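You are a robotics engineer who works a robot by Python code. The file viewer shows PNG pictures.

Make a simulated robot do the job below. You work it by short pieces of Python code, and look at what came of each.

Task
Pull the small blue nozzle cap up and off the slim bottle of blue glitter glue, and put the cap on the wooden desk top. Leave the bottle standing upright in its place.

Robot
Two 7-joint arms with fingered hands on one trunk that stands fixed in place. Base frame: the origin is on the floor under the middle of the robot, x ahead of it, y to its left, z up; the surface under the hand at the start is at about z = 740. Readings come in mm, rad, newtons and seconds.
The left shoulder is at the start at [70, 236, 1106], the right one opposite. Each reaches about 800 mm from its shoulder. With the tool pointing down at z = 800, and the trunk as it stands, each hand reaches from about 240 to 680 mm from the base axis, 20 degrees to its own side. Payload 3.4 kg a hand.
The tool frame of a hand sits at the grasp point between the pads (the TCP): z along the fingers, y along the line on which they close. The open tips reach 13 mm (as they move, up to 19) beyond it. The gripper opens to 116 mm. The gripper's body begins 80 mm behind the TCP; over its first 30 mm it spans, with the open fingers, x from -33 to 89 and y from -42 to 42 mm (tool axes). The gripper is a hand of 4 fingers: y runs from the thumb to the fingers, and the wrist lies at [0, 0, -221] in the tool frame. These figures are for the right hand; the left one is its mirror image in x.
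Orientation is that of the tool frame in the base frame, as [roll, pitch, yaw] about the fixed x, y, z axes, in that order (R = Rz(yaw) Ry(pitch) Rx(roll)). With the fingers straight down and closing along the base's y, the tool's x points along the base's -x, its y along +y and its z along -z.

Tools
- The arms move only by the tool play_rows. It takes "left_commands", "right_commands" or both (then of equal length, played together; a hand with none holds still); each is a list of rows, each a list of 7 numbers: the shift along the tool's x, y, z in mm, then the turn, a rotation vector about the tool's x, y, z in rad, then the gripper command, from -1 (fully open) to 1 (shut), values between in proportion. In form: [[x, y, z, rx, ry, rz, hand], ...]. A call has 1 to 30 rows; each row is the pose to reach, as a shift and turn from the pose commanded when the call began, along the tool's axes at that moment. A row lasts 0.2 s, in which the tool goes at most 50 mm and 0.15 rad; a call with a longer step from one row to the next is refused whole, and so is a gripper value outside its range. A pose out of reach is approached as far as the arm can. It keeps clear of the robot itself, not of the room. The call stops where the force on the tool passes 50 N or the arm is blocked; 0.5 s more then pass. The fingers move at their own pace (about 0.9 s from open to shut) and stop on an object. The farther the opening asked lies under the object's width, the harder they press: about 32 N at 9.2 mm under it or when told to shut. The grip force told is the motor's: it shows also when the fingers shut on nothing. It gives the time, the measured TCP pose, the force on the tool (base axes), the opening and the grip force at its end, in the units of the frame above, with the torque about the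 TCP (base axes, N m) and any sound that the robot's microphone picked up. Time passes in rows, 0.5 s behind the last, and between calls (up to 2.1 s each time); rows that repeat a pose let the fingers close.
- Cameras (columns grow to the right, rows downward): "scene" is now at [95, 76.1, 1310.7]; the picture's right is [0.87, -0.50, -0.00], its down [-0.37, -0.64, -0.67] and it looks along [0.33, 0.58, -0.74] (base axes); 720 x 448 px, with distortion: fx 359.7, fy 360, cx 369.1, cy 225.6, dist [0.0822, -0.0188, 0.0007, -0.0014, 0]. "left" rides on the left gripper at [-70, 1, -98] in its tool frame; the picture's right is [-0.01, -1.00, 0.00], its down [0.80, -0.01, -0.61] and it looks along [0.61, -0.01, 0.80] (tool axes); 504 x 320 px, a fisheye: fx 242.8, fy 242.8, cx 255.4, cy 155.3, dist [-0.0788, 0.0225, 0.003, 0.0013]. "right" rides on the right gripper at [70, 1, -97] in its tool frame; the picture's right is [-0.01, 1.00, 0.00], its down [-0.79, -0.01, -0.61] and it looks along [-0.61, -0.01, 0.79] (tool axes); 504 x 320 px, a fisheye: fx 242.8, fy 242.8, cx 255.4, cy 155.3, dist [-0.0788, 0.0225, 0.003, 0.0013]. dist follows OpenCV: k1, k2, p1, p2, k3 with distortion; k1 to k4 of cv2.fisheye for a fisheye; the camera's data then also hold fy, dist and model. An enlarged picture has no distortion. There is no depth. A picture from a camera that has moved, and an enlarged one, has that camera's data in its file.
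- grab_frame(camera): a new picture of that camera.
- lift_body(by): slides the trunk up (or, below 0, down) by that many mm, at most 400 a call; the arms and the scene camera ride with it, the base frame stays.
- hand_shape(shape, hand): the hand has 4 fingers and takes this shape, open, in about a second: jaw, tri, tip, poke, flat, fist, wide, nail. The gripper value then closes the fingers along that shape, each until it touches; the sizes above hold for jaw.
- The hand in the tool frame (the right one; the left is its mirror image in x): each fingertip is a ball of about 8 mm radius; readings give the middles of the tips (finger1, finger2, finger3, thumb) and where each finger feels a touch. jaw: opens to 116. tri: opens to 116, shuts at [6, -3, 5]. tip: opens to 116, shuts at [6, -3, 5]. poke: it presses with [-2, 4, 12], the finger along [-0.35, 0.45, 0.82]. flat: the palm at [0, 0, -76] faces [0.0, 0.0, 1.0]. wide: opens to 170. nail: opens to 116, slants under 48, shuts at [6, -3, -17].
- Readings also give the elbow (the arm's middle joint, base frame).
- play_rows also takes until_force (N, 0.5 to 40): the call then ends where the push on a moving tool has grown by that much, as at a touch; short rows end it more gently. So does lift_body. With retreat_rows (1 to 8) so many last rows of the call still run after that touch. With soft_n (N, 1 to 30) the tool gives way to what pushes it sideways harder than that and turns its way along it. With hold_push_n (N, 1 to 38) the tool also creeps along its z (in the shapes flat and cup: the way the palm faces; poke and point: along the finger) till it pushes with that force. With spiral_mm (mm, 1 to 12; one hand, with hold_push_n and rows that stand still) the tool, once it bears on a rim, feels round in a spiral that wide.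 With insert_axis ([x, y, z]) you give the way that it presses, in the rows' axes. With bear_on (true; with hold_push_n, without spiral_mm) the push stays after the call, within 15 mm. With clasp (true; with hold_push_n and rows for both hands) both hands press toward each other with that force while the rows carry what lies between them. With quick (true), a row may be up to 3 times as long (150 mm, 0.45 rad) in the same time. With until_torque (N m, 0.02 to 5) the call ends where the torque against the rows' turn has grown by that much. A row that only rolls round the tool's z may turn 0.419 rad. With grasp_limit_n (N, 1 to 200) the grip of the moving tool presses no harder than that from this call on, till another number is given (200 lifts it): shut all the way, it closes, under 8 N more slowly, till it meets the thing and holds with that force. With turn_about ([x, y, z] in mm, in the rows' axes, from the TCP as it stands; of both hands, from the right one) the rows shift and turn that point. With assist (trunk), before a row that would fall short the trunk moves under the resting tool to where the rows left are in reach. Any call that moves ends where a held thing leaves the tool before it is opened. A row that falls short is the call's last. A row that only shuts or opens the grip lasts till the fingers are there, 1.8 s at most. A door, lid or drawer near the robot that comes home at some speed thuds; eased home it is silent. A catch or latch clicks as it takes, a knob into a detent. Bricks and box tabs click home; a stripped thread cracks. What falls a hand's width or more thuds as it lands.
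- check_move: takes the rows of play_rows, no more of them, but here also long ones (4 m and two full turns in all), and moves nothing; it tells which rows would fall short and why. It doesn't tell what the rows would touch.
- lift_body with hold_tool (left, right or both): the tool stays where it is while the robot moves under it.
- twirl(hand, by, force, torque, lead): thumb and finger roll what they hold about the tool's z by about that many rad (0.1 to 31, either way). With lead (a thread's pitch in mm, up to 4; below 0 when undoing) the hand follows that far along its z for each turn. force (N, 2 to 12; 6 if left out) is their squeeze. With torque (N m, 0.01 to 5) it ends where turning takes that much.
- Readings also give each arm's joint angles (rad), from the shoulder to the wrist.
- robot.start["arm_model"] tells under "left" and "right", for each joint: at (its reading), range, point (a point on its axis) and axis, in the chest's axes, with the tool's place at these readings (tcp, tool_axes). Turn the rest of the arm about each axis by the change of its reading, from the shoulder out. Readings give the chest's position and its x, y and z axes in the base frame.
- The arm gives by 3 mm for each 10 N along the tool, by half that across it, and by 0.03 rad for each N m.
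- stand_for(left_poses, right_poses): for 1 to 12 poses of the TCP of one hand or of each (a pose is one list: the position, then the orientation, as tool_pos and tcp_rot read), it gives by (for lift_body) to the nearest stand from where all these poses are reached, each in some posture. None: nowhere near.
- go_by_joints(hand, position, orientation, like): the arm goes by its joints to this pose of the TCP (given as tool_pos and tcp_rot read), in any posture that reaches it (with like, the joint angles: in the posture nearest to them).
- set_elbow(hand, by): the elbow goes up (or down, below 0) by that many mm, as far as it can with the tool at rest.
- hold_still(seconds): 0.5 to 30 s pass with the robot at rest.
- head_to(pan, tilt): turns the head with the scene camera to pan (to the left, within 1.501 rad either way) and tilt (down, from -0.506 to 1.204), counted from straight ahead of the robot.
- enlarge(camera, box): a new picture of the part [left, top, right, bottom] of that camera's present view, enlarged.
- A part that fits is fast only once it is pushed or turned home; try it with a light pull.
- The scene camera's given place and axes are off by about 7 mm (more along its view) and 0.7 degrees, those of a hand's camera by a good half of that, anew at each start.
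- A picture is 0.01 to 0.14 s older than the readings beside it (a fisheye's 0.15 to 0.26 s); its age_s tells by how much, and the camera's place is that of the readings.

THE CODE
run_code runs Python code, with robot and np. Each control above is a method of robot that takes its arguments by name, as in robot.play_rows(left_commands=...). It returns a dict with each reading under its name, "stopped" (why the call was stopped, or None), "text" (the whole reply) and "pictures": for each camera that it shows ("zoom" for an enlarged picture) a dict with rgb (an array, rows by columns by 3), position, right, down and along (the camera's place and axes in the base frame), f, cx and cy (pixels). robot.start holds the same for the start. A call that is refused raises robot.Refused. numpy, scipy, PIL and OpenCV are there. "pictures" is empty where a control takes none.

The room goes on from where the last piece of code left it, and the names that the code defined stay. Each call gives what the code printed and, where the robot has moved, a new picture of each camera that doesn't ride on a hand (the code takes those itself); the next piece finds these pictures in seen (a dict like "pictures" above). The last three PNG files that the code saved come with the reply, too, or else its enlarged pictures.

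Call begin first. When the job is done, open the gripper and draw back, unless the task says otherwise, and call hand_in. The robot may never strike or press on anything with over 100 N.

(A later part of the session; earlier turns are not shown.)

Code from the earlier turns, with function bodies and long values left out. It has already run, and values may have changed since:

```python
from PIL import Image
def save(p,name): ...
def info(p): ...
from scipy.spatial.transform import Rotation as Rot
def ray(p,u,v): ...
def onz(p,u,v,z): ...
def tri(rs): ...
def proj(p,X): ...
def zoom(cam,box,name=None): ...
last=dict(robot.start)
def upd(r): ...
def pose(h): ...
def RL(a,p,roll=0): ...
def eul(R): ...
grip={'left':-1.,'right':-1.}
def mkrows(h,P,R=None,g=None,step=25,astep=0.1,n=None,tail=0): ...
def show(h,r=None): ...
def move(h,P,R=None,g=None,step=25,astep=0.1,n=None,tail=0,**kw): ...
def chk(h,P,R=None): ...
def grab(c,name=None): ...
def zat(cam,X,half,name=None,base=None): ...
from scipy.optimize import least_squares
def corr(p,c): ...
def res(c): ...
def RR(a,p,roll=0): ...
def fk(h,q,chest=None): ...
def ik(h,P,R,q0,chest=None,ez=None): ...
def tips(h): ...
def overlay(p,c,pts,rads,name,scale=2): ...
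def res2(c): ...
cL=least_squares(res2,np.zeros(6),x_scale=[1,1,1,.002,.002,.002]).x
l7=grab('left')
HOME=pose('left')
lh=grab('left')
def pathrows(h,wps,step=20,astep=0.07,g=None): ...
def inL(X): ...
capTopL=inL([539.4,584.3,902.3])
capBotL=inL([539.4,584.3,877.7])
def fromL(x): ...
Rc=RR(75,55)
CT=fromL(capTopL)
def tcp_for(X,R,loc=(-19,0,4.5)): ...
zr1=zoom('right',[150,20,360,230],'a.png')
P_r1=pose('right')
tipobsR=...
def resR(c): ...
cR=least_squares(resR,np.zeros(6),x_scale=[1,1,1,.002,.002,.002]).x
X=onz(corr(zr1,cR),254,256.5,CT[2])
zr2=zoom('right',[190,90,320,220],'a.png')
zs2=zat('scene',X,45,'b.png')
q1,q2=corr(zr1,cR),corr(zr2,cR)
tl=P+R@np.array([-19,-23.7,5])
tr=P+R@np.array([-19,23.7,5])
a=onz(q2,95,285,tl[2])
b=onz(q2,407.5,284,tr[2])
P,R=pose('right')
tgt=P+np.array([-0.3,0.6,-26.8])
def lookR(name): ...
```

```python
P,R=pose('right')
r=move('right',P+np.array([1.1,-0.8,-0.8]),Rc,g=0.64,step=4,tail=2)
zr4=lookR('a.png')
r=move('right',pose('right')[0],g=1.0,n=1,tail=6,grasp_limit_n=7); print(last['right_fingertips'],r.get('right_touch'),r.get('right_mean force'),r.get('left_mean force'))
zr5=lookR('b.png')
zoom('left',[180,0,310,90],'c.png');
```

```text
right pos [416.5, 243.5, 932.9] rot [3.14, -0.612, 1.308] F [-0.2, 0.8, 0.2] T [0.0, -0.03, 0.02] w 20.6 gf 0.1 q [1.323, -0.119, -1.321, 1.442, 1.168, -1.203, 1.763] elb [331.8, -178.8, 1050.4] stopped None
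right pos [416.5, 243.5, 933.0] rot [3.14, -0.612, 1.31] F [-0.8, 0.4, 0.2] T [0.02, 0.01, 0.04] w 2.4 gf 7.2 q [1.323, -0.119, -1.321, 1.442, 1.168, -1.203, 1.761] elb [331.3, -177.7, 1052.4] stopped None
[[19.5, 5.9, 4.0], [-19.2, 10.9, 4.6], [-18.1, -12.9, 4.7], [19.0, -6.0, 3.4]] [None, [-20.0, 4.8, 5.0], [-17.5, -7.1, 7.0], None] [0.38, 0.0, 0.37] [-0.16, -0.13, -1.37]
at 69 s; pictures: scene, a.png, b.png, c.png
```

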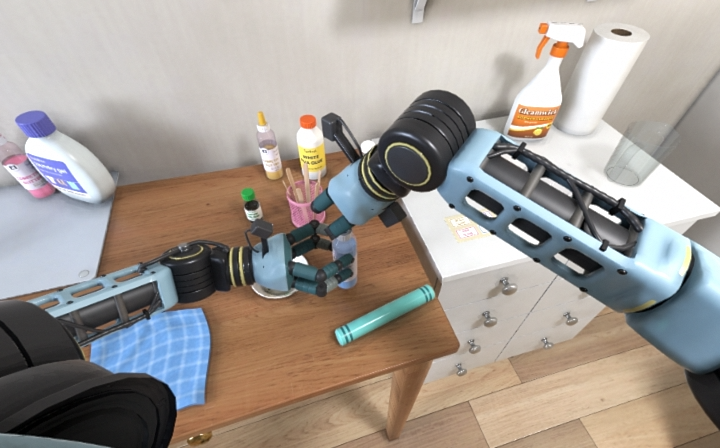

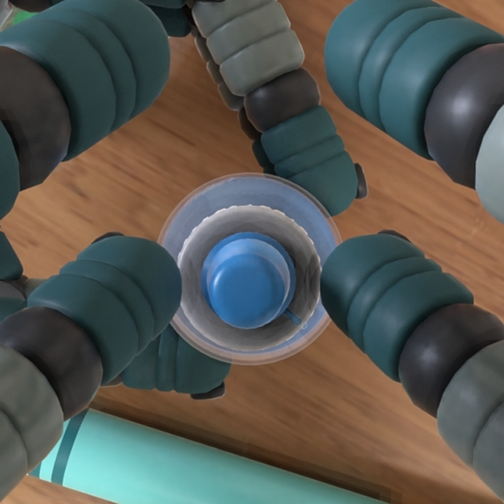

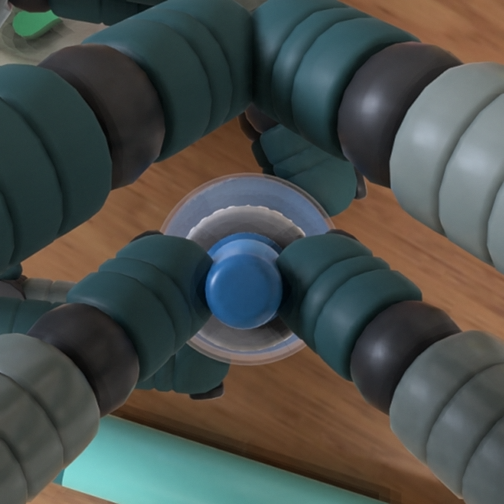

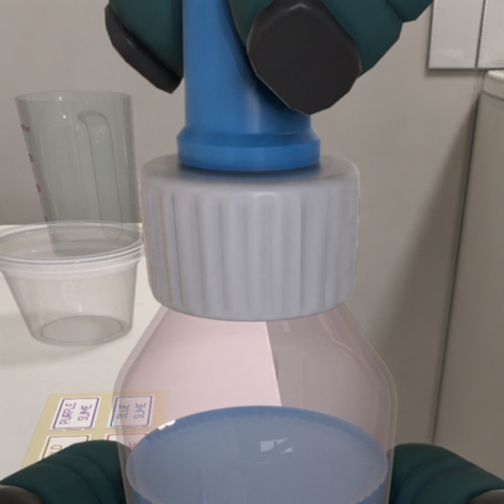

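```python
r=move('right',pose('right')[0],g=1.0,n=1,tail=4,grasp_limit_n=18); print(last['right_fingertips'],r.get('right_touch'),r.get('right_mean force'),r.get('left_mean force'))
PG=pose('right'); 
a=lookR(None); b=zoom('left',[180,0,310,90])
r=move('right',PG[0]+[0,0,5],PG[1],n=8,tail=3); print(last['right_fingertips'],r.get('right_touch'),r.get('right_mean force'),r.get('left_mean force')); show('left')
print([l for l in r['text'].split('\n') if 'sound' in l or 'hear' in l])
c=lookR(None); d=zoom('left',[180,0,310,90])
def sheet(ps,name,cols=2):
    ims=[np.asarray(p['rgb']) for p in ps]; H=max(i.shape[0] for i in ims); W=max(i.shape[1] for i in ims)
    n=len(ims); out=np.zeros((H*((n+cols-1)//cols),W*cols,3),np.uint8)
    for k,i in enumerate(ims): out[H*(k//cols):H*(k//cols)+i.shape[0],W*(k%cols):W*(k%cols)+i.shape[1]]=i
    Image.fromarray(out).save(name)
sheet([a,b,c,d],'c.png')
```

```text
right pos [416.6, 243.5, 933.0] rot [3.14, -0.612, 1.31] F [0.1, 0.4, 0.7] T [-0.04, -0.02, 0.02] w 2.8 gf 17.9 q [1.323, -0.119, -1.321, 1.442, 1.168, -1.203, 1.761] elb [331.3, -177.7, 1052.4] stopped None
[[19.0, 5.4, 3.3], [-18.8, 9.6, 4.9], [-19.2, -12.3, 4.2], [18.8, -5.4, 2.9]] [None, [-19.2, 4.8, 3.5], [-18.3, -6.3, 5.4], None] [0.72, 0.02, 0.5] [-0.29, -0.15, -1.64]
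right pos [417.2, 244.5, 935.7] rot [3.141, -0.615, 1.311] F [0.2, -1.0, -4.8] T [0.04, -0.05, -0.04] w 2.7 gf 17.7 q [1.326, -0.126, -1.316, 1.436, 1.169, -1.206, 1.761] elb [332.7, -176.6, 1053.6] stopped None
[[19.0, 5.4, 3.3], [-18.8, 9.6, 4.9], [-19.2, -12.3, 4.2], [18.8, -5.4, 2.9]] [None, [-18.2, 5.1, 3.5], [-17.9, -6.7, 5.2], None] [0.67, -0.67, -5.24] [-0.21, 0.96, 4.31]
left pos [410.8, 234.1, 843.3] rot [3.117, 1.512, 2.241] F [-0.2, 1.6, 4.6] T [-0.07, -0.05, -0.01] w 32.8 gf 13.8 q [-0.696, 0.937, 0.143, 2.0, -0.401, 0.641, 2.684] elb [-12.0, 460.0, 969.2] stopped None
[]
at 72 s; pictures: scene, c.png
```

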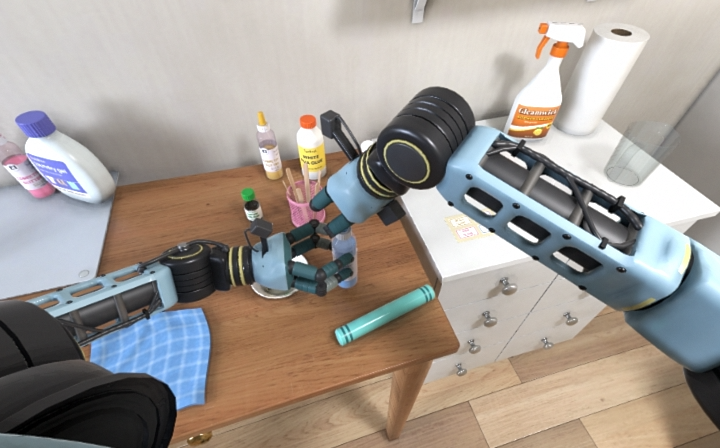

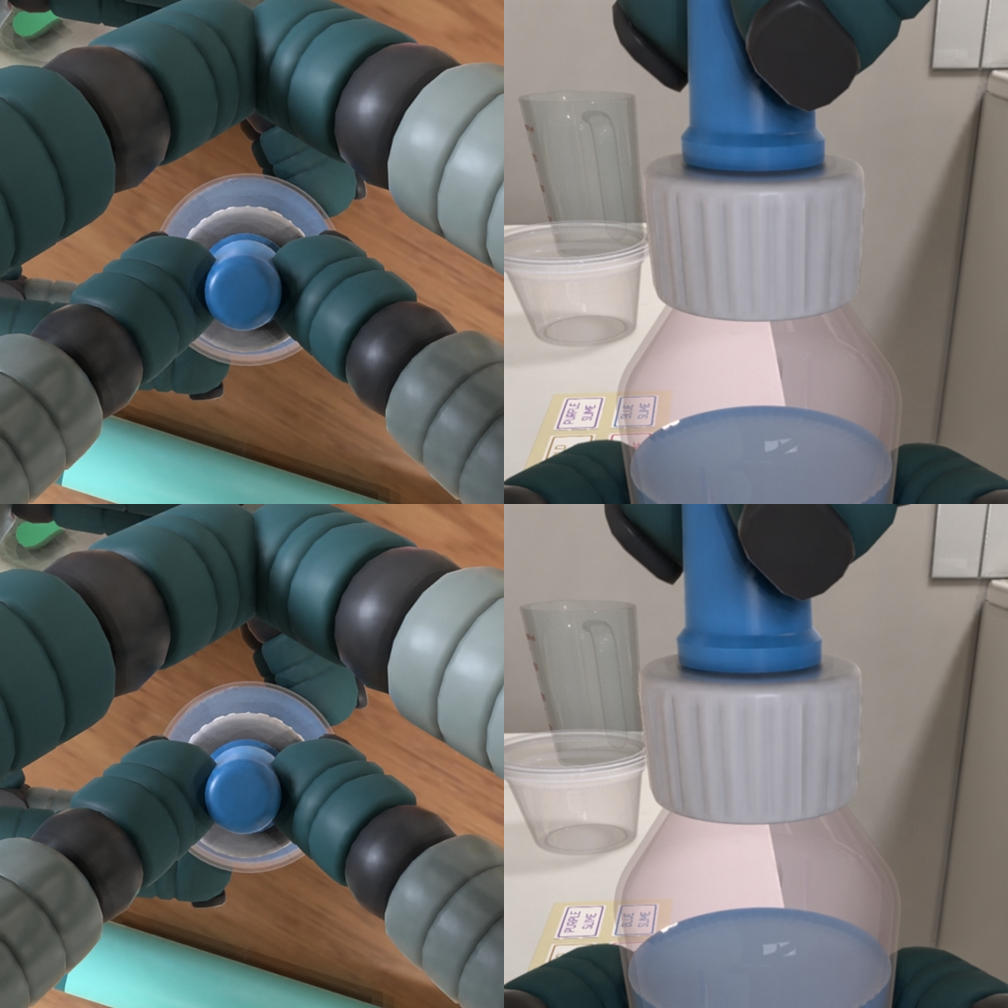

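```python
def rel(h,d,n=4,tail=3,g=None,**kw):
    r=move(h,pose(h)[0]+np.array(d,float),None,g=g,n=n,tail=tail,**kw)
    print('  tips',last[h+'_fingertips'],'touch',r.get(h+'_touch'),'meanF R',r.get('right_mean force'),'L',r.get('left_mean force'))
    extra=[l for l in r['text'].split('\n') if not l.startswith(('left','right','time','trunk','chest','head'))]
    if extra: print('  ',extra)
    return r
r=rel('right',[0,0,0],n=1,tail=3,grasp_limit_n=28)
a=lookR(None); b=zoom('left',[180,0,310,90])
r=rel('right',[-0.3,-0.5,4],n=8)
c=lookR(None); d=zoom('left',[180,0,310,90]); sheet([a,b,c,d],'c.png'); show('left')
```

```text
right pos [417.1, 244.6, 935.8] rot [3.141, -0.615, 1.311] F [-0.1, -0.3, -6.2] T [0.05, -0.03, 0.05] w 2.8 gf 27.8 q [1.326, -0.126, -1.316, 1.436, 1.169, -1.206, 1.761] elb [332.7, -176.6, 1053.6] stopped None
  tips [[19.0, 5.4, 3.3], [-18.8, 9.6, 4.9], [-19.4, -11.0, 3.6], [19.1, -4.3, 1.7]] touch [None, [-18.3, 5.1, 3.8], [-18.3, -7.1, 5.7], None] meanF R [0.49, -0.82, -5.74] L [-0.5, 0.95, 4.36]
right pos [417.5, 243.1, 941.5] rot [3.142, -0.614, 1.307] F [-0.6, -0.1, -0.3] T [0.0, 0.05, 0.01] w 2.8 gf 27.9 q [1.335, -0.124, -1.306, 1.44, 1.176, -1.22, 1.763] elb [334.4, -174.1, 1053.3] stopped None
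  tips [[19.0, 5.4, 3.3], [-18.8, 9.7, 3.9], [-19.4, -11.0, 3.6], [19.1, -4.3, 1.7]] touch [None, [-18.5, 5.0, 4.5], [-18.4, -7.0, 5.0], None] meanF R [-0.05, -0.47, 0.03] L [0.09, 0.19, -1.09]
   ['heard: pop']
left pos [410.8, 233.6, 842.0] rot [3.112, 1.507, 2.237] F [-1.5, 0.0, -1.7] T [0.0, 0.01, 0.02] w 32.8 gf 14.1 q [-0.696, 0.937, 0.14, 1.998, -0.403, 0.637, 2.683] elb [-12.0, 460.0, 969.2] stopped None
at 76 s; pictures: scene, c.png
```

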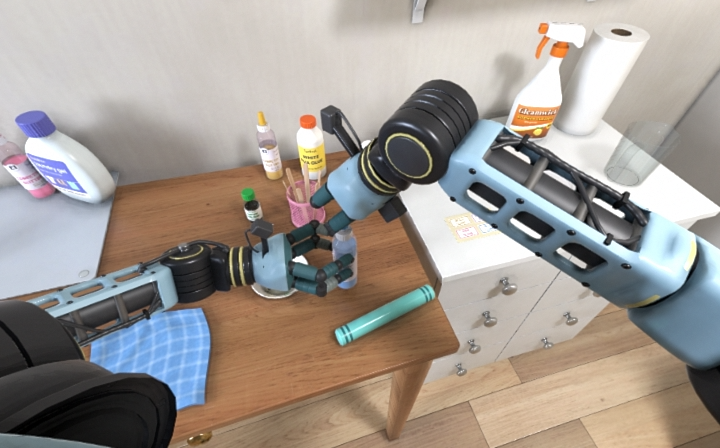

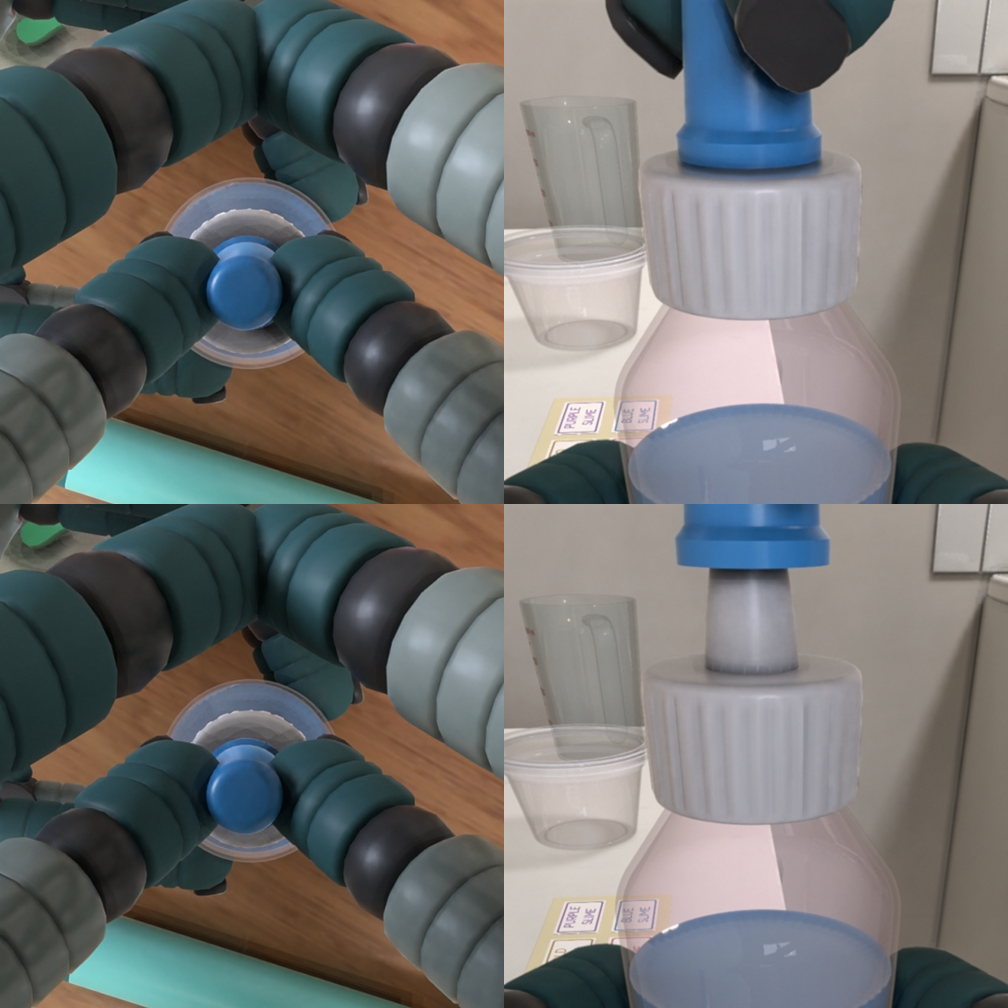

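```python
r=rel('right',[0,0,20],n=8,tail=1,grasp_limit_n=16)
a=lookR(None)
r=rel('right',[0,0,25],n=6,tail=2)
c=lookR(None); d=zoom('left',[180,0,310,90]); e=zat('scene',X,45); sheet([a,c,d],'c.png'); save(e,'b.png')
```

```text
right pos [416.1, 242.8, 960.3] rot [-3.14, -0.614, 1.307] F [1.0, -1.0, 0.5] T [-0.01, 0.0, -0.02] w 2.8 gf 16.3 q [1.365, -0.133, -1.272, 1.438, 1.199, -1.255, 1.765] elb [338.2, -175.0, 1063.1] stopped None
  tips [[19.0, 5.4, 3.3], [-19.4, 9.6, 4.4], [-18.6, -12.3, 3.8], [19.3, -4.9, 3.9]] touch [None, [-19.2, 5.5, 4.7], [-18.3, -6.5, 4.6], None] meanF R None L None
right pos [415.6, 243.2, 985.6] rot [3.142, -0.614, 1.309] F [-0.7, -0.6, 0.3] T [0.01, -0.02, -0.02] w 2.7 gf 16.2 q [1.424, -0.141, -1.248, 1.426, 1.246, -1.283, 1.77] elb [334.6, -172.9, 1079.0] stopped None
  tips [[19.0, 5.4, 3.3], [-19.4, 9.6, 4.4], [-19.2, -12.0, 4.6], [19.3, -4.9, 3.9]] touch [None, [-18.6, 4.4, 4.6], [-18.5, -7.1, 5.4], None] meanF R [-0.01, -0.07, 0.01] L [-0.49, 0.04, -1.44]
at 79 s; pictures: scene, c.png, b.png
```

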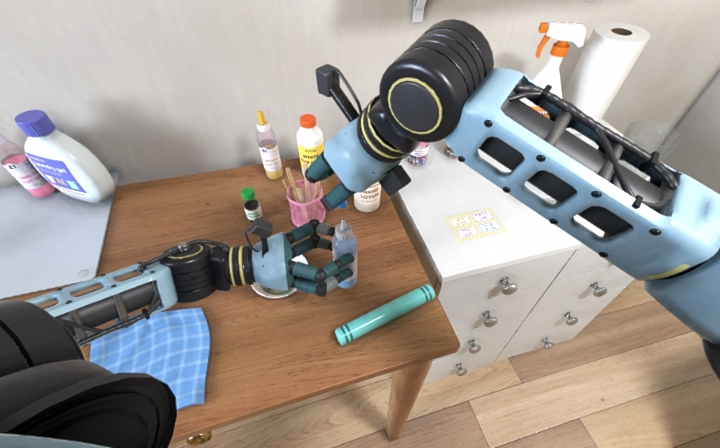

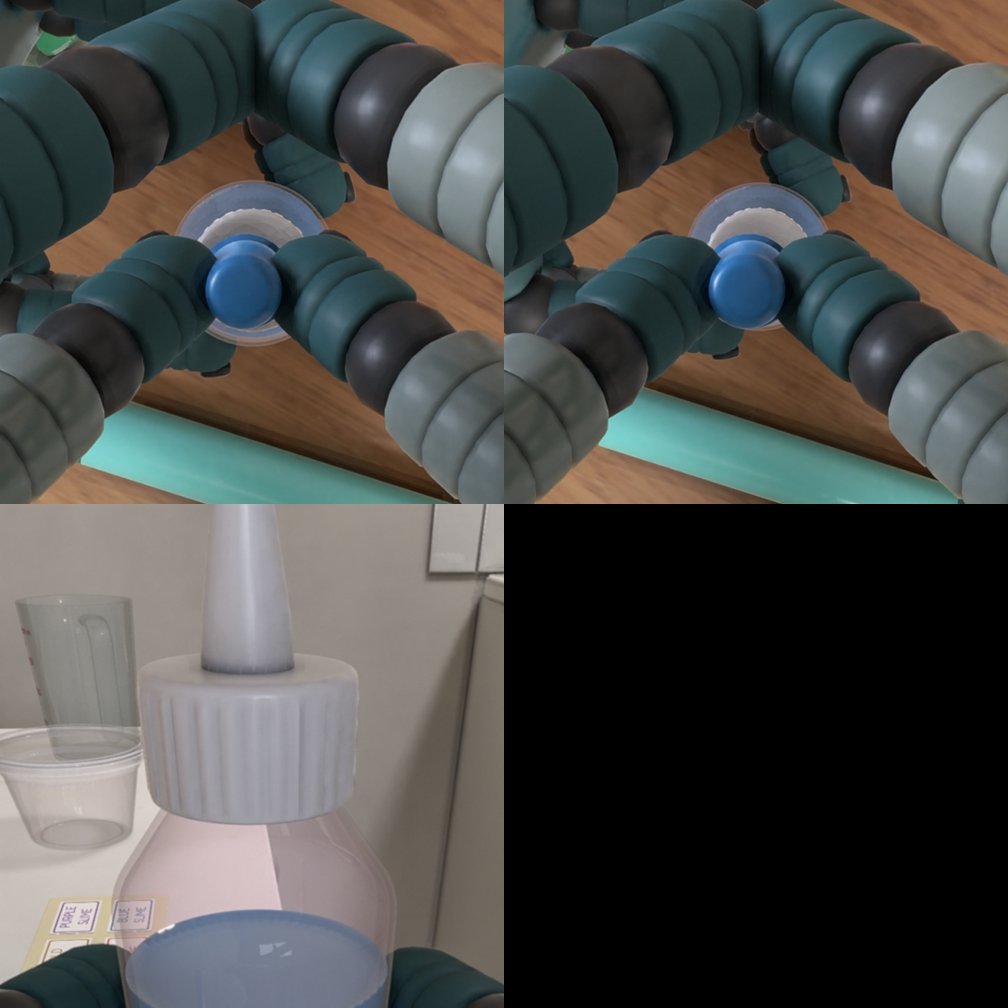

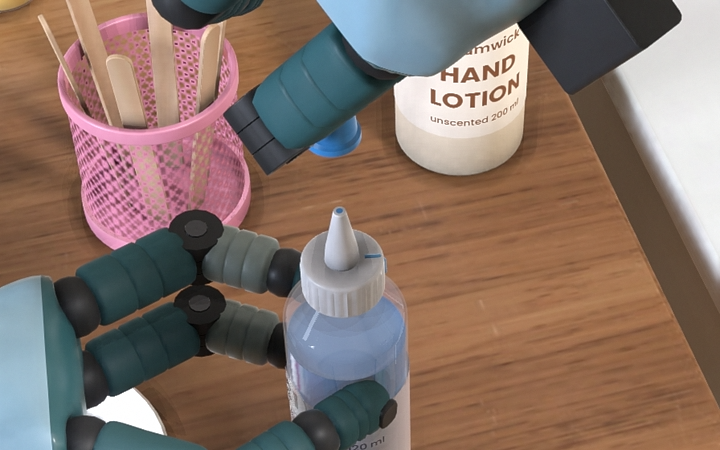

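```python
r=move('right',[425,170,1010],Rc,step=12)
rows=pathrows('left',[([400,270,870],RL(-47,4)),([385,400,925],RL(-28,4)),([395,470,925],RL(-18,4))],step=12,astep=0.05)
print(len(rows),robot.check_move(left_commands=rows)['text'])
r=upd(robot.play_rows(left_commands=rows)); show('left')
for P in [(440,225,770),(430,215,770)]:
    print(P,chk('right',P,Rc))
r=move('right',[440,225,900],Rc,step=12,tail=2)
r6=grab('right','a.png'); print(r.get('right_touch'))
save(grab('left'),'b.png')
```

```text
right pos [425.1, 170.5, 1012.2] rot [3.135, -0.607, 1.313] F [-0.2, -0.4, -0.1] T [0.03, 0.0, 0.0] w 2.7 gf 16.3 q [1.414, 0.077, -1.159, 1.648, 1.312, -1.377, 1.754] elb [342.3, -231.2, 1078.4] stopped None
22 every row is in reach
left fingertips at the last pose, as now bent (base frame): [[408.0, 491.0, 944.0], [405.0, 492.0, 906.0], [390.0, 448.0, 906.0], [393.0, 447.0, 944.0]]
left pos [395.4, 471.7, 924.4] rot [3.075, 1.504, 2.76] F [-0.2, 0.9, -1.5] T [-0.01, 0.04, -0.02] w 32.8 gf 14.5 q [-1.108, 0.712, 0.883, 1.984, -0.328, 0.599, 2.915] elb [-91.6, 432.3, 1006.3] stopped None
(440, 225, 770) every row is in reach
right fingertips at the last pose, as now bent (base frame): [[449.0, 241.0, 777.0], [446.0, 210.0, 755.0], [425.0, 216.0, 754.0], [439.0, 243.0, 777.0]]
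(430, 215, 770) every row is in reach
right fingertips at the last pose, as now bent (base frame): [[439.0, 231.0, 777.0], [436.0, 200.0, 755.0], [415.0, 206.0, 754.0], [429.0, 233.0, 777.0]]
right pos [439.2, 226.4, 896.6] rot [-3.139, -0.611, 1.307] F [0.3, -0.1, 0.1] T [0.01, 0.01, 0.01] w 2.7 gf 15.8 q [1.248, -0.059, -1.333, 1.421, 1.148, -1.154, 1.676] elb [329.9, -191.4, 1030.2] stopped None
[None, [-19.3, 4.5, 4.8], [-19.6, -6.8, 5.1], None]
at 89 s; pictures: scene, a.png, b.png
```

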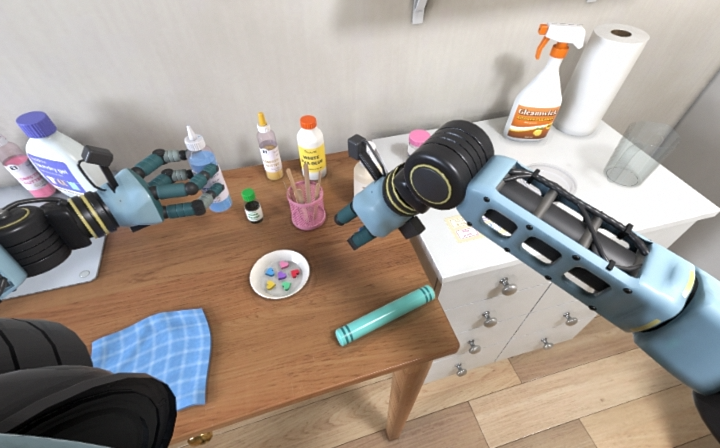

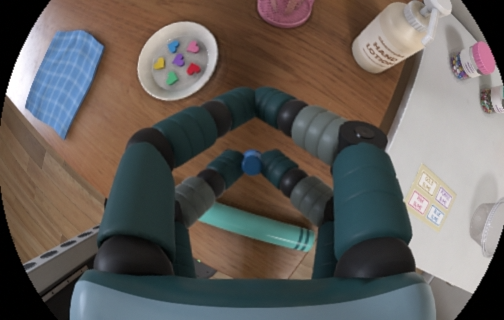

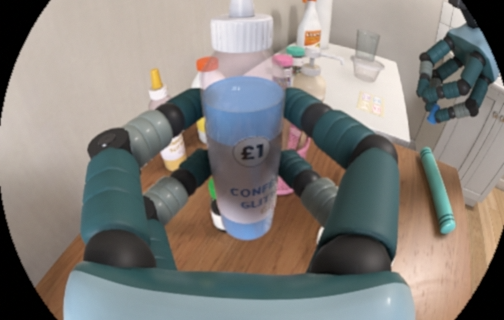

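```python
qr=corr(r6,cR); print('roller',onz(qr,207,211,753),onz(qr,312,241,753),'dish',onz(qr,177,60,750),'lotion',onz(qr,372,55,740))
print(chk('right',(440,240,766),Rc))
r=move('right',[440,240,787],Rc,step=10,tail=2,until_force=4)
C=np.mean(tips('right')[1:3],0); print(C)
lf=grab('left','a.png'); print(proj(corr(lf,cL),C))
e=zat('left',C,30,None,corr(lf,cL)); f=zat('scene',C,30); g_=lookR(None); sheet([e,g_,f],'c.png')
```

```text
roller [364.4 162.6 753. ] [472.5  93.  753. ] dish [373.6 345.5 750. ] lotion [620.2 297.1 740. ]
every row is in reach
right fingertips at the last pose, as now bent (base frame): [[450.0, 254.0, 777.0], [447.0, 223.0, 754.0], [426.0, 230.0, 753.0], [440.0, 257.0, 777.0]]
right pos [440.9, 237.9, 789.2] rot [-3.139, -0.611, 1.307] F [0.0, 0.2, -0.7] T [0.0, 0.01, 0.02] w 2.7 gf 16.1 q [1.089, -0.122, -1.463, 1.227, 1.054, -0.946, 1.592] elb [309.1, -175.8, 989.5] stopped None
[436.3 225.4 774.4]
[402.  174.6]
at 94 s; pictures: scene, a.png, c.png
```

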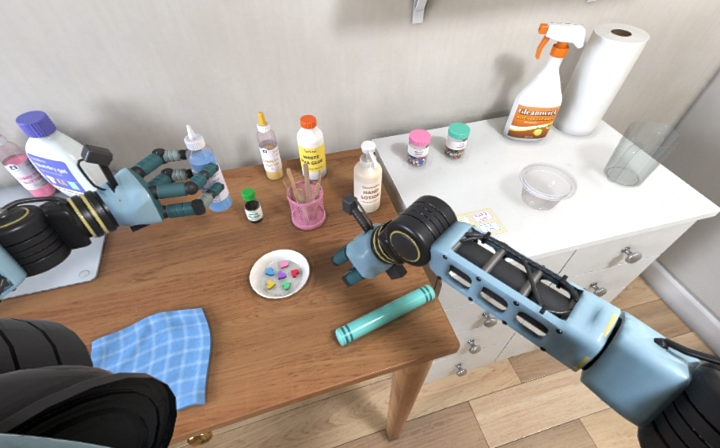

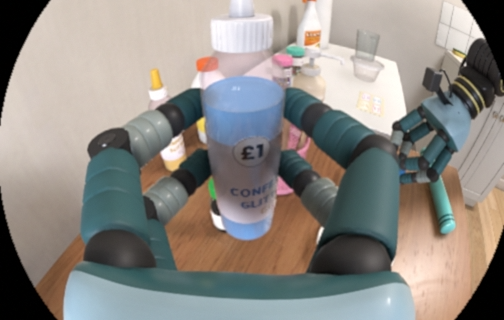

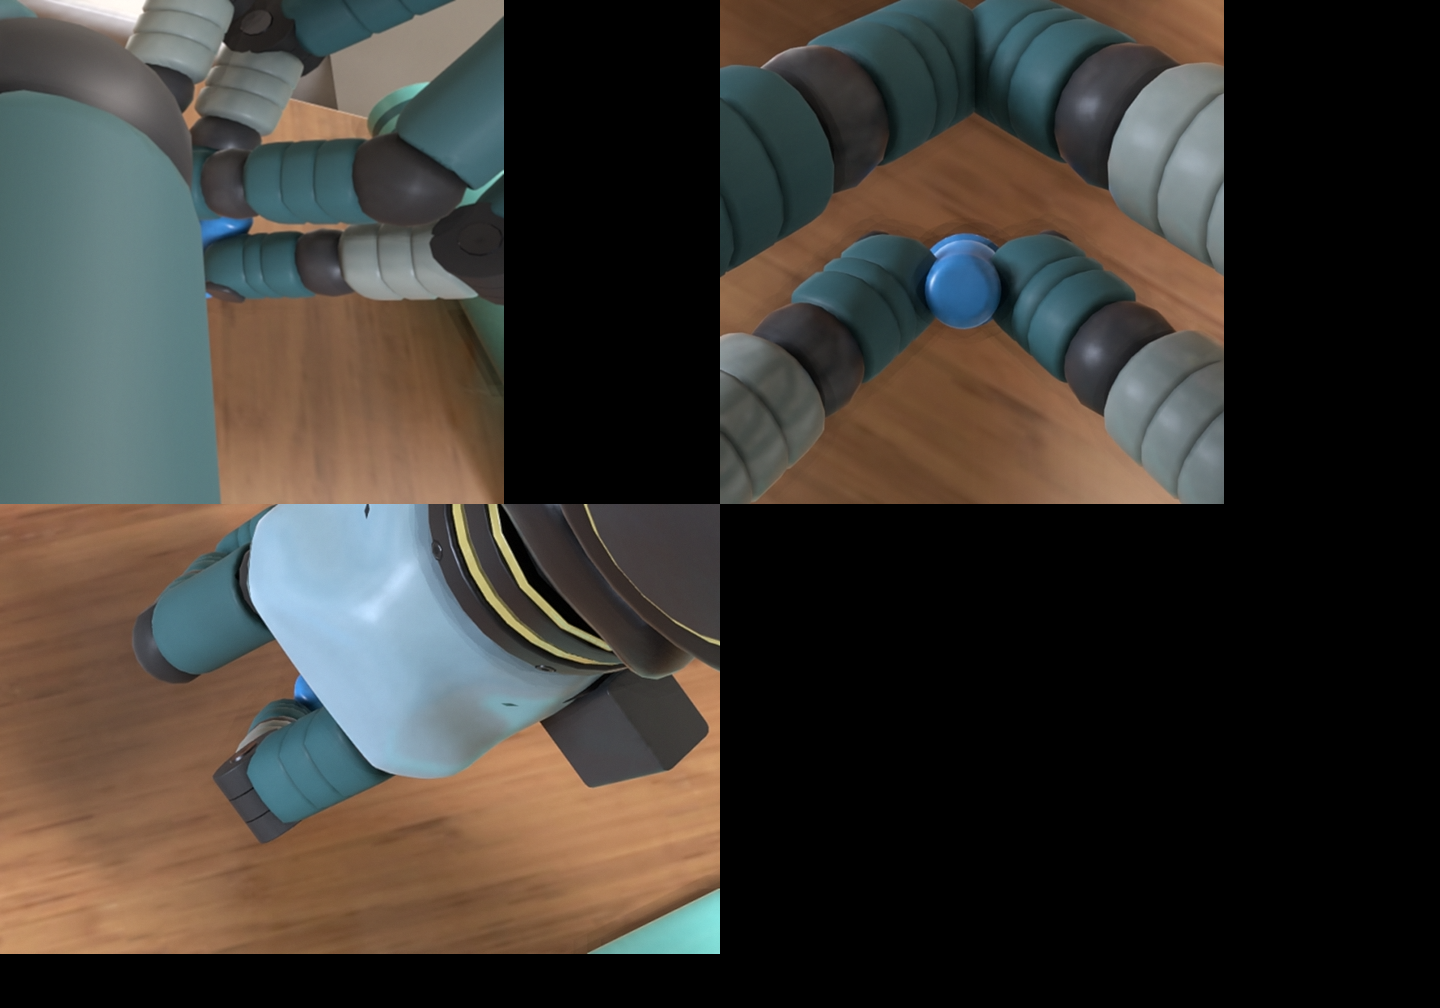

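```python
r=move('left',[405,490,925],RL(-5,4),step=8,astep=0.05)
r=move('right',pose('right')[0]+[0,0,-12],Rc,step=3,tail=2,until_force=2)
C=np.mean(tips('right')[1:3],0); print(C)
lf=grab('left'); e=zat('left',C,25,None,corr(lf,cL))
r=rel('right',[0,0,-12],n=16,tail=0,until_force=1.5)
C=np.mean(tips('right')[1:3],0); print(C)
r=upd(robot.hold_still(seconds=0.6)); print(r.get('right_mean force'),r['right_ft_force'])
f=zat('left',C,25,None,corr(lf,cL)); g_=lookR(None); sheet([e,f,g_],'c.png')
```

```text
left pos [404.7, 488.7, 925.3] rot [3.135, 1.497, 3.045] F [-0.5, 0.3, -1.6] T [0.01, 0.02, 0.0] w 32.8 gf 14.3 q [-1.089, 0.653, 0.85, 2.093, -0.33, 0.316, 2.901] elb [-98.9, 418.6, 997.9] stopped None
right pos [440.2, 238.0, 778.6] rot [-3.141, -0.613, 1.308] F [0.4, -0.4, -0.4] T [0.0, 0.01, 0.0] w 2.7 gf 16.2 q [1.07, -0.127, -1.471, 1.208, 1.044, -0.927, 1.581] elb [304.2, -174.2, 986.6] stopped None
[435.6 225.6 763.8]
right pos [440.0, 239.5, 770.4] rot [-3.14, -0.609, 1.306] F [-0.9, -0.5, -0.2] T [-0.04, 0.02, 0.05] w 2.7 gf 16.1 q [1.054, -0.133, -1.477, 1.187, 1.038, -0.913, 1.569] elb [304.1, -171.7, 980.5] stopped stopped in row 12 (right hand): the force on the tool changed by as much as was asked; the commanded pose now lies on the row's line, as far along as the tool got
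  tips [[19.0, 5.4, 3.3], [-19.4, 9.6, 4.4], [-19.2, -12.0, 4.6], [19.3, -4.9, 3.9]] touch [None, [-19.4, 4.8, 5.0], [-19.2, -6.9, 5.0], None] meanF R None L None
   ["stopped in row 12 (right hand): the force on the tool changed by as much as was asked; the commanded pose now lies on the row's line, as far along as the tool got"]
[435.4 227.  755.7]
[-0.11, 0.22, 0.05] [-0.6, 0.0, 0.5]
at 101 s; pictures: scene, c.png
```

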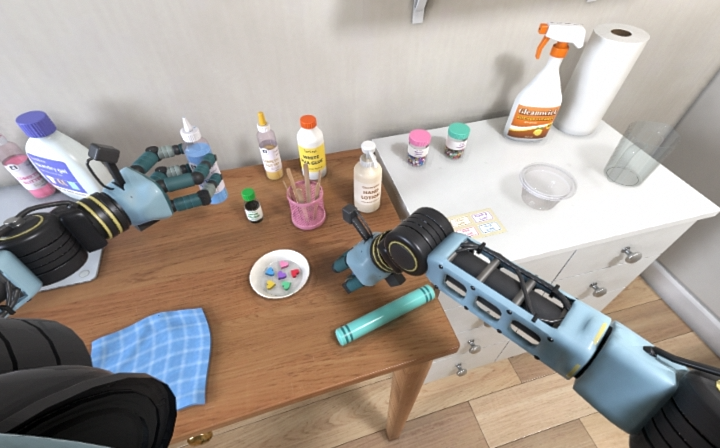

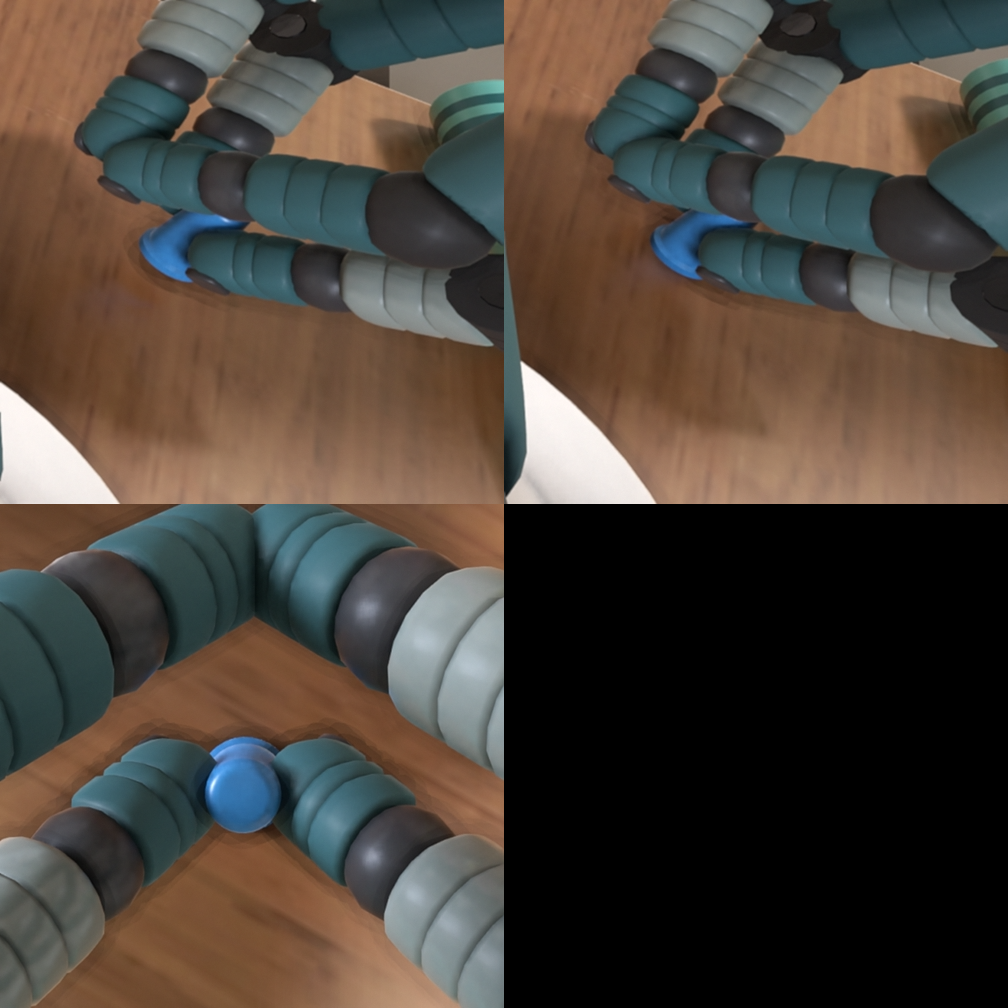

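```python
r=rel('right',[0,0,-0.7],n=2,tail=5)
g_=lookR(None); f=zat('left',C,25,None,corr(lf,cL)); sheet([f,g_],'c.png')
```

```text
right pos [439.6, 238.0, 769.6] rot [-3.138, -0.61, 1.307] F [-0.2, -0.5, 0.7] T [-0.05, -0.01, 0.01] w 2.7 gf 15.8 q [1.052, -0.131, -1.477, 1.19, 1.037, -0.913, 1.569] elb [301.6, -174.4, 982.4] stopped None
  tips [[19.0, 5.4, 3.3], [-19.4, 9.6, 4.4], [-19.2, -12.0, 4.6], [19.3, -4.9, 3.9]] touch [None, [-18.7, 4.2, 4.9], [-18.9, -6.4, 6.0], None] meanF R [0.12, 0.05, 1.61] L [0.04, -0.12, -1.2]
at 102 s; pictures: scene, c.png
```

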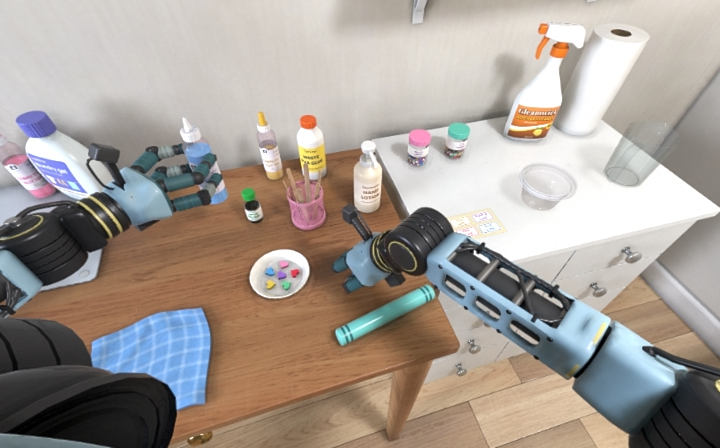

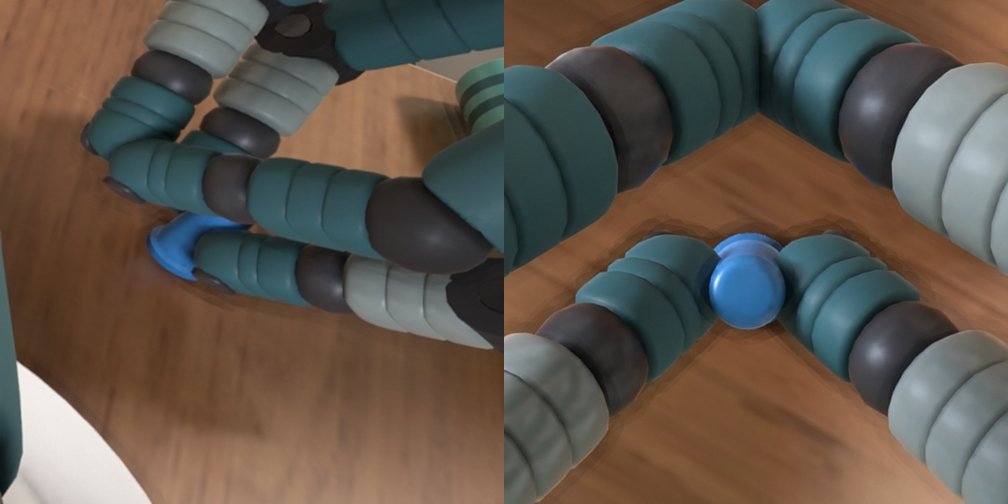

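```python
r=rel('right',[0,0,0],n=1,tail=3,grasp_limit_n=4)
rows=[[0,0,0,0,0,0,float(g)] for g in [0.9,0.84,0.78,0.72,0.66,0.6,0.54,0.48,0.48]]
r=upd(robot.play_rows(right_commands=rows)); grip['right']=0.48; show('right'); print(r.get('right_touch'))
a=lookR(None); b=zat('left',C,25,None,corr(lf,cL)); sheet([a,b],'c.png')
```

```text
right pos [439.7, 237.9, 769.6] rot [-3.14, -0.61, 1.307] F [0.2, -0.2, 2.6] T [-0.04, -0.02, -0.01] w 1.9 gf 4.3 q [1.054, -0.131, -1.477, 1.19, 1.037, -0.913, 1.569] elb [301.6, -174.4, 982.4] stopped None
  tips [[19.1, 7.6, 3.6], [-19.0, 10.0, 4.9], [-18.8, -12.6, 4.6], [18.6, -5.4, 4.4]] touch [None, [-19.0, 5.2, 5.2], [-19.1, -7.1, 5.2], None] meanF R [0.06, -0.18, 1.86] L [-0.1, 0.22, -1.19]
right pos [440.0, 238.0, 768.5] rot [-3.138, -0.612, 1.308] F [-0.5, 0.3, -0.2] T [0.0, 0.02, -0.03] w 29.0 gf 0.1 q [1.052, -0.131, -1.477, 1.189, 1.037, -0.911, 1.569] elb [301.6, -174.4, 982.4] stopped None
None
at 106 s; pictures: scene, c.png
```

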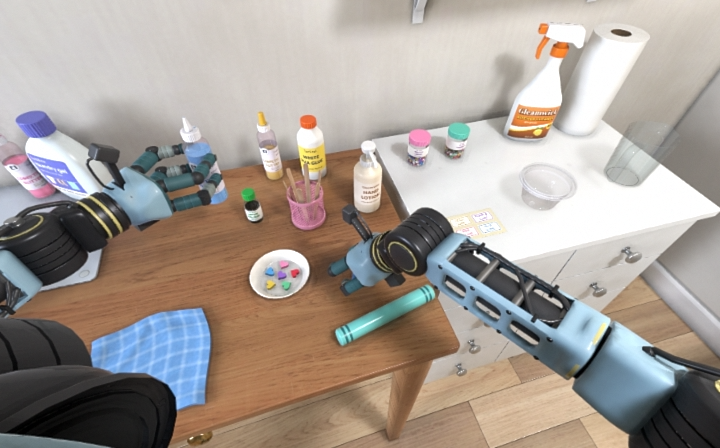

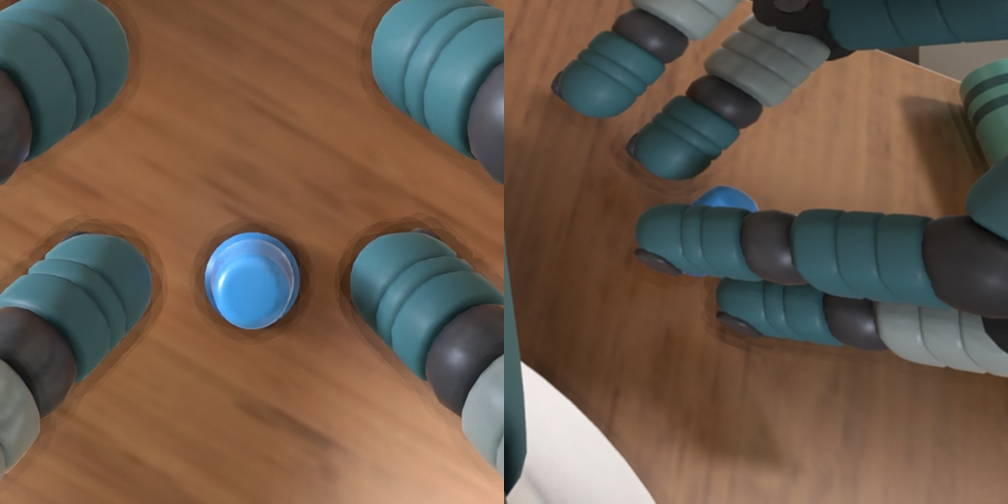

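```python
r=move('right',pose('right')[0]+[0,0,50],None,step=7)
rows=pathrows('right',[([430,200,950],Rc),([410,90,1010],Rc)],step=18)
r=upd(robot.play_rows(right_commands=rows)); show('right')
r=upd(robot.head_to(pan=0.8,tilt=0.8))
rows=pathrows('left',[([425,545,928],RL(2,4)),(HOME[0]+[-3,0,105],HOME[1])],step=12,astep=0.05)
print(len(rows),robot.check_move(left_commands=rows)['text'])
r=upd(robot.play_rows(left_commands=rows)); show('left')
r=move('left',HOME[0]+[0,0,25],HOME[1],step=8,tail=2,until_force=4)
print(HOME[0],r.get('left_touch'))
lc=grab('left'); sheet([lh,lc],'c.png',cols=1)
zat('scene',[520,560,820],70,'b.png');
```

```text
right pos [439.3, 239.0, 817.7] rot [-3.136, -0.612, 1.308] F [-0.3, -0.5, 0.1] T [0.0, 0.0, 0.0] w 29.0 gf 0.1 q [1.115, -0.115, -1.417, 1.281, 1.054, -1.012, 1.614] elb [313.5, -175.7, 996.5] stopped None
right pos [408.9, 89.5, 1012.5] rot [3.134, -0.608, 1.31] F [-0.2, -0.3, 0.2] T [0.02, 0.01, -0.02] w 29.0 gf 0.0 q [1.323, 0.342, -1.07, 1.944, 1.36, -1.443, 1.763] elb [332.7, -303.9, 1059.2] stopped None
15 every row is in reach
left fingertips at the last pose, as now bent (base frame): [[536.0, 609.0, 940.0], [533.0, 609.0, 902.0], [540.0, 563.0, 902.0], [542.0, 564.0, 940.0]]
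left pos [531.9, 587.2, 922.1] rot [-3.084, 1.501, -2.933] F [-0.2, -0.4, -0.9] T [-0.02, 0.01, 0.01] w 32.6 gf 13.7 q [-0.539, 0.986, 0.482, 1.651, -0.059, 0.044, 2.695] elb [20.0, 471.0, 977.0] stopped None
left pos [538.0, 583.8, 841.9] rot [3.049, 1.502, -3.083] F [0.0, -0.5, -1.7] T [-0.05, 0.0, 0.01] w 32.6 gf 14.5 q [-0.298, 0.806, 0.295, 1.433, -0.126, 0.188, 2.529] elb [40.7, 438.0, 929.8] stopped None
[536.1 584.7 816.1] [[-19.0, 17.3, 5.2], [19.0, 18.0, 5.0], [18.3, -17.9, 4.8], [-19.1, -17.8, 4.5]]
at 121 s; pictures: scene, c.png, b.png
```

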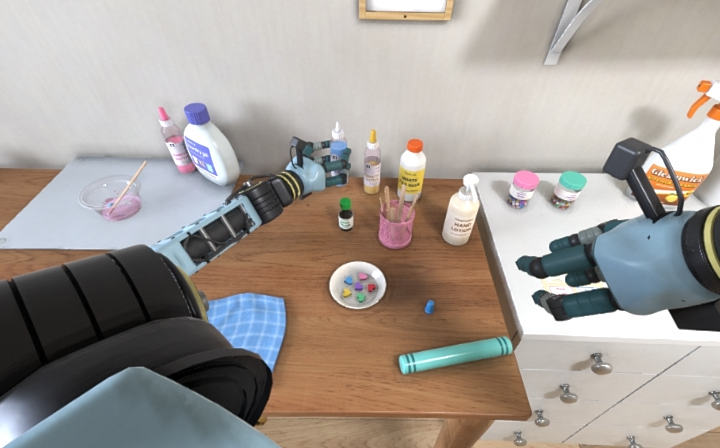

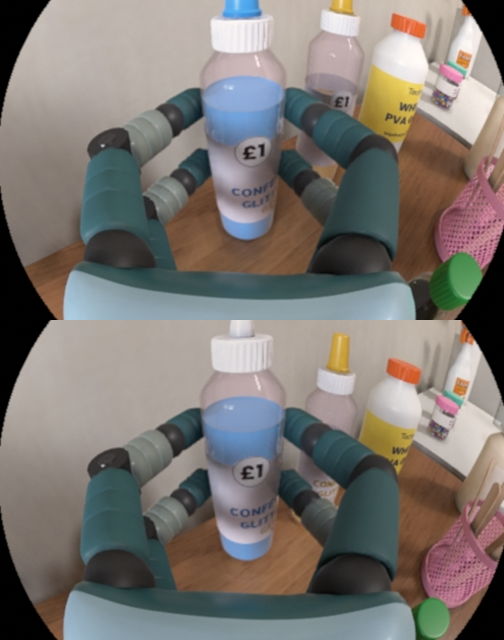

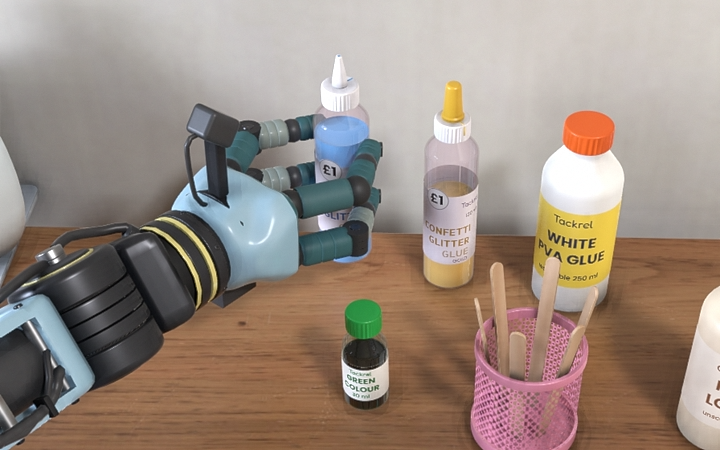

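```python
r=move('left',HOME[0]+[0,0,7],HOME[1],step=4,tail=3,until_force=3); print(r.get('left_mean force'))
r=move('left',HOME[0]+[0,0,-3],HOME[1],n=14,until_force=2)
r=upd(robot.hold_still(seconds=0.8)); print(r.get('left_mean force'),r['left_ft_force']); show('left')
print(np.degrees(Rot.from_matrix(HOME[1].T@pose('left')[1]).as_rotvec()))
lc=grab('left'); sheet([lh,lc],'c.png',cols=1)
```

```text
left pos [536.3, 585.1, 822.2] rot [-3.117, 1.507, -2.957] F [0.8, 0.1, -1.4] T [0.04, 0.01, 0.01] w 32.6 gf 14.2 q [-0.258, 0.756, 0.281, 1.374, -0.136, 0.232, 2.489] elb [46.3, 427.8, 918.3] stopped None
[0.01, 0.03, -1.38]
left pos [535.2, 583.0, 817.7] rot [-3.112, 1.505, -2.961] F [-0.8, -0.3, 1.1] T [0.02, -0.02, -0.02] w 32.6 gf 13.8 q [-0.253, 0.75, 0.272, 1.354, -0.134, 0.255, 2.482] elb [46.4, 428.6, 916.8] stopped stopped in row 11 (left hand): the force on the tool changed by as much as was asked; the commanded pose now lies on the row's line, as far along as the tool got
[-0.36, 0.19, 1.07] [-1.0, 0.0, 0.3]
left pos [535.2, 583.1, 817.7] rot [-3.112, 1.505, -2.961] F [-1.0, 0.0, 0.3] T [0.01, 0.0, 0.0] w 32.6 gf 14.2 q [-0.255, 0.752, 0.272, 1.354, -0.134, 0.255, 2.482] elb [46.4, 428.6, 916.8] stopped None
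[ 0.1 -0.1 -0.1]
at 126 s; pictures: scene, c.png
```

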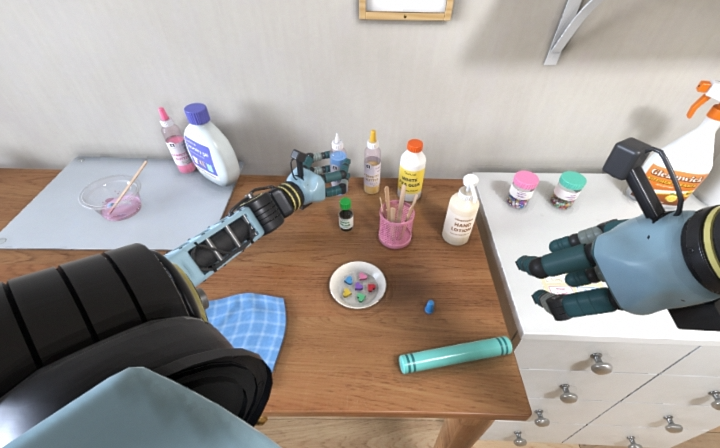

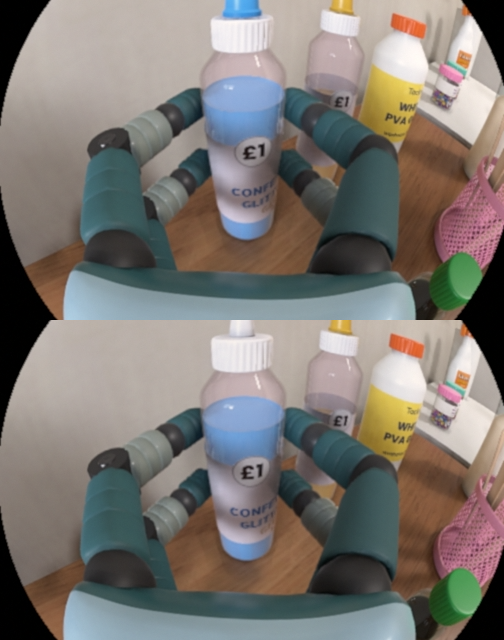

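```python
r=rel('left',[0,0,0],n=1,tail=2,grasp_limit_n=4)
rows=[[0,0,0,0,0,0,float(g)] for g in [0.42,0.36,0.3,0.22,0.14,0.06,-0.02,-0.1,-0.1]]
r=upd(robot.play_rows(left_commands=rows)); grip['left']=-0.1; show('left'); print(r.get('left_touch'))
ld=grab('left'); sheet([l7,ld],'c.png',cols=1)
```

```text
left pos [535.2, 583.0, 817.7] rot [-3.11, 1.505, -2.959] F [0.2, 0.0, 1.5] T [0.04, -0.03, -0.01] w 34.2 gf 4.2 q [-0.255, 0.752, 0.272, 1.354, -0.134, 0.255, 2.482] elb [46.4, 428.6, 916.8] stopped None
  tips [[-18.8, 24.2, 4.0], [18.9, 24.5, 3.7], [19.5, -24.5, 4.2], [-18.7, -24.0, 3.4]] touch [[-19.3, 18.4, 4.5], [18.5, 17.1, 5.8], [19.8, -17.7, 3.7], [-19.1, -17.9, 3.4]] meanF R [0.04, -0.05, 0.07] L [-0.47, -0.19, 1.28]
left pos [535.4, 583.2, 817.4] rot [-3.11, 1.505, -2.959] F [1.1, 0.4, 0.3] T [-0.04, -0.05, -0.03] w 61.9 gf 0.1 q [-0.253, 0.75, 0.272, 1.354, -0.134, 0.255, 2.482] elb [46.4, 428.6, 916.8] stopped None
None
at 131 s; pictures: scene, c.png
```

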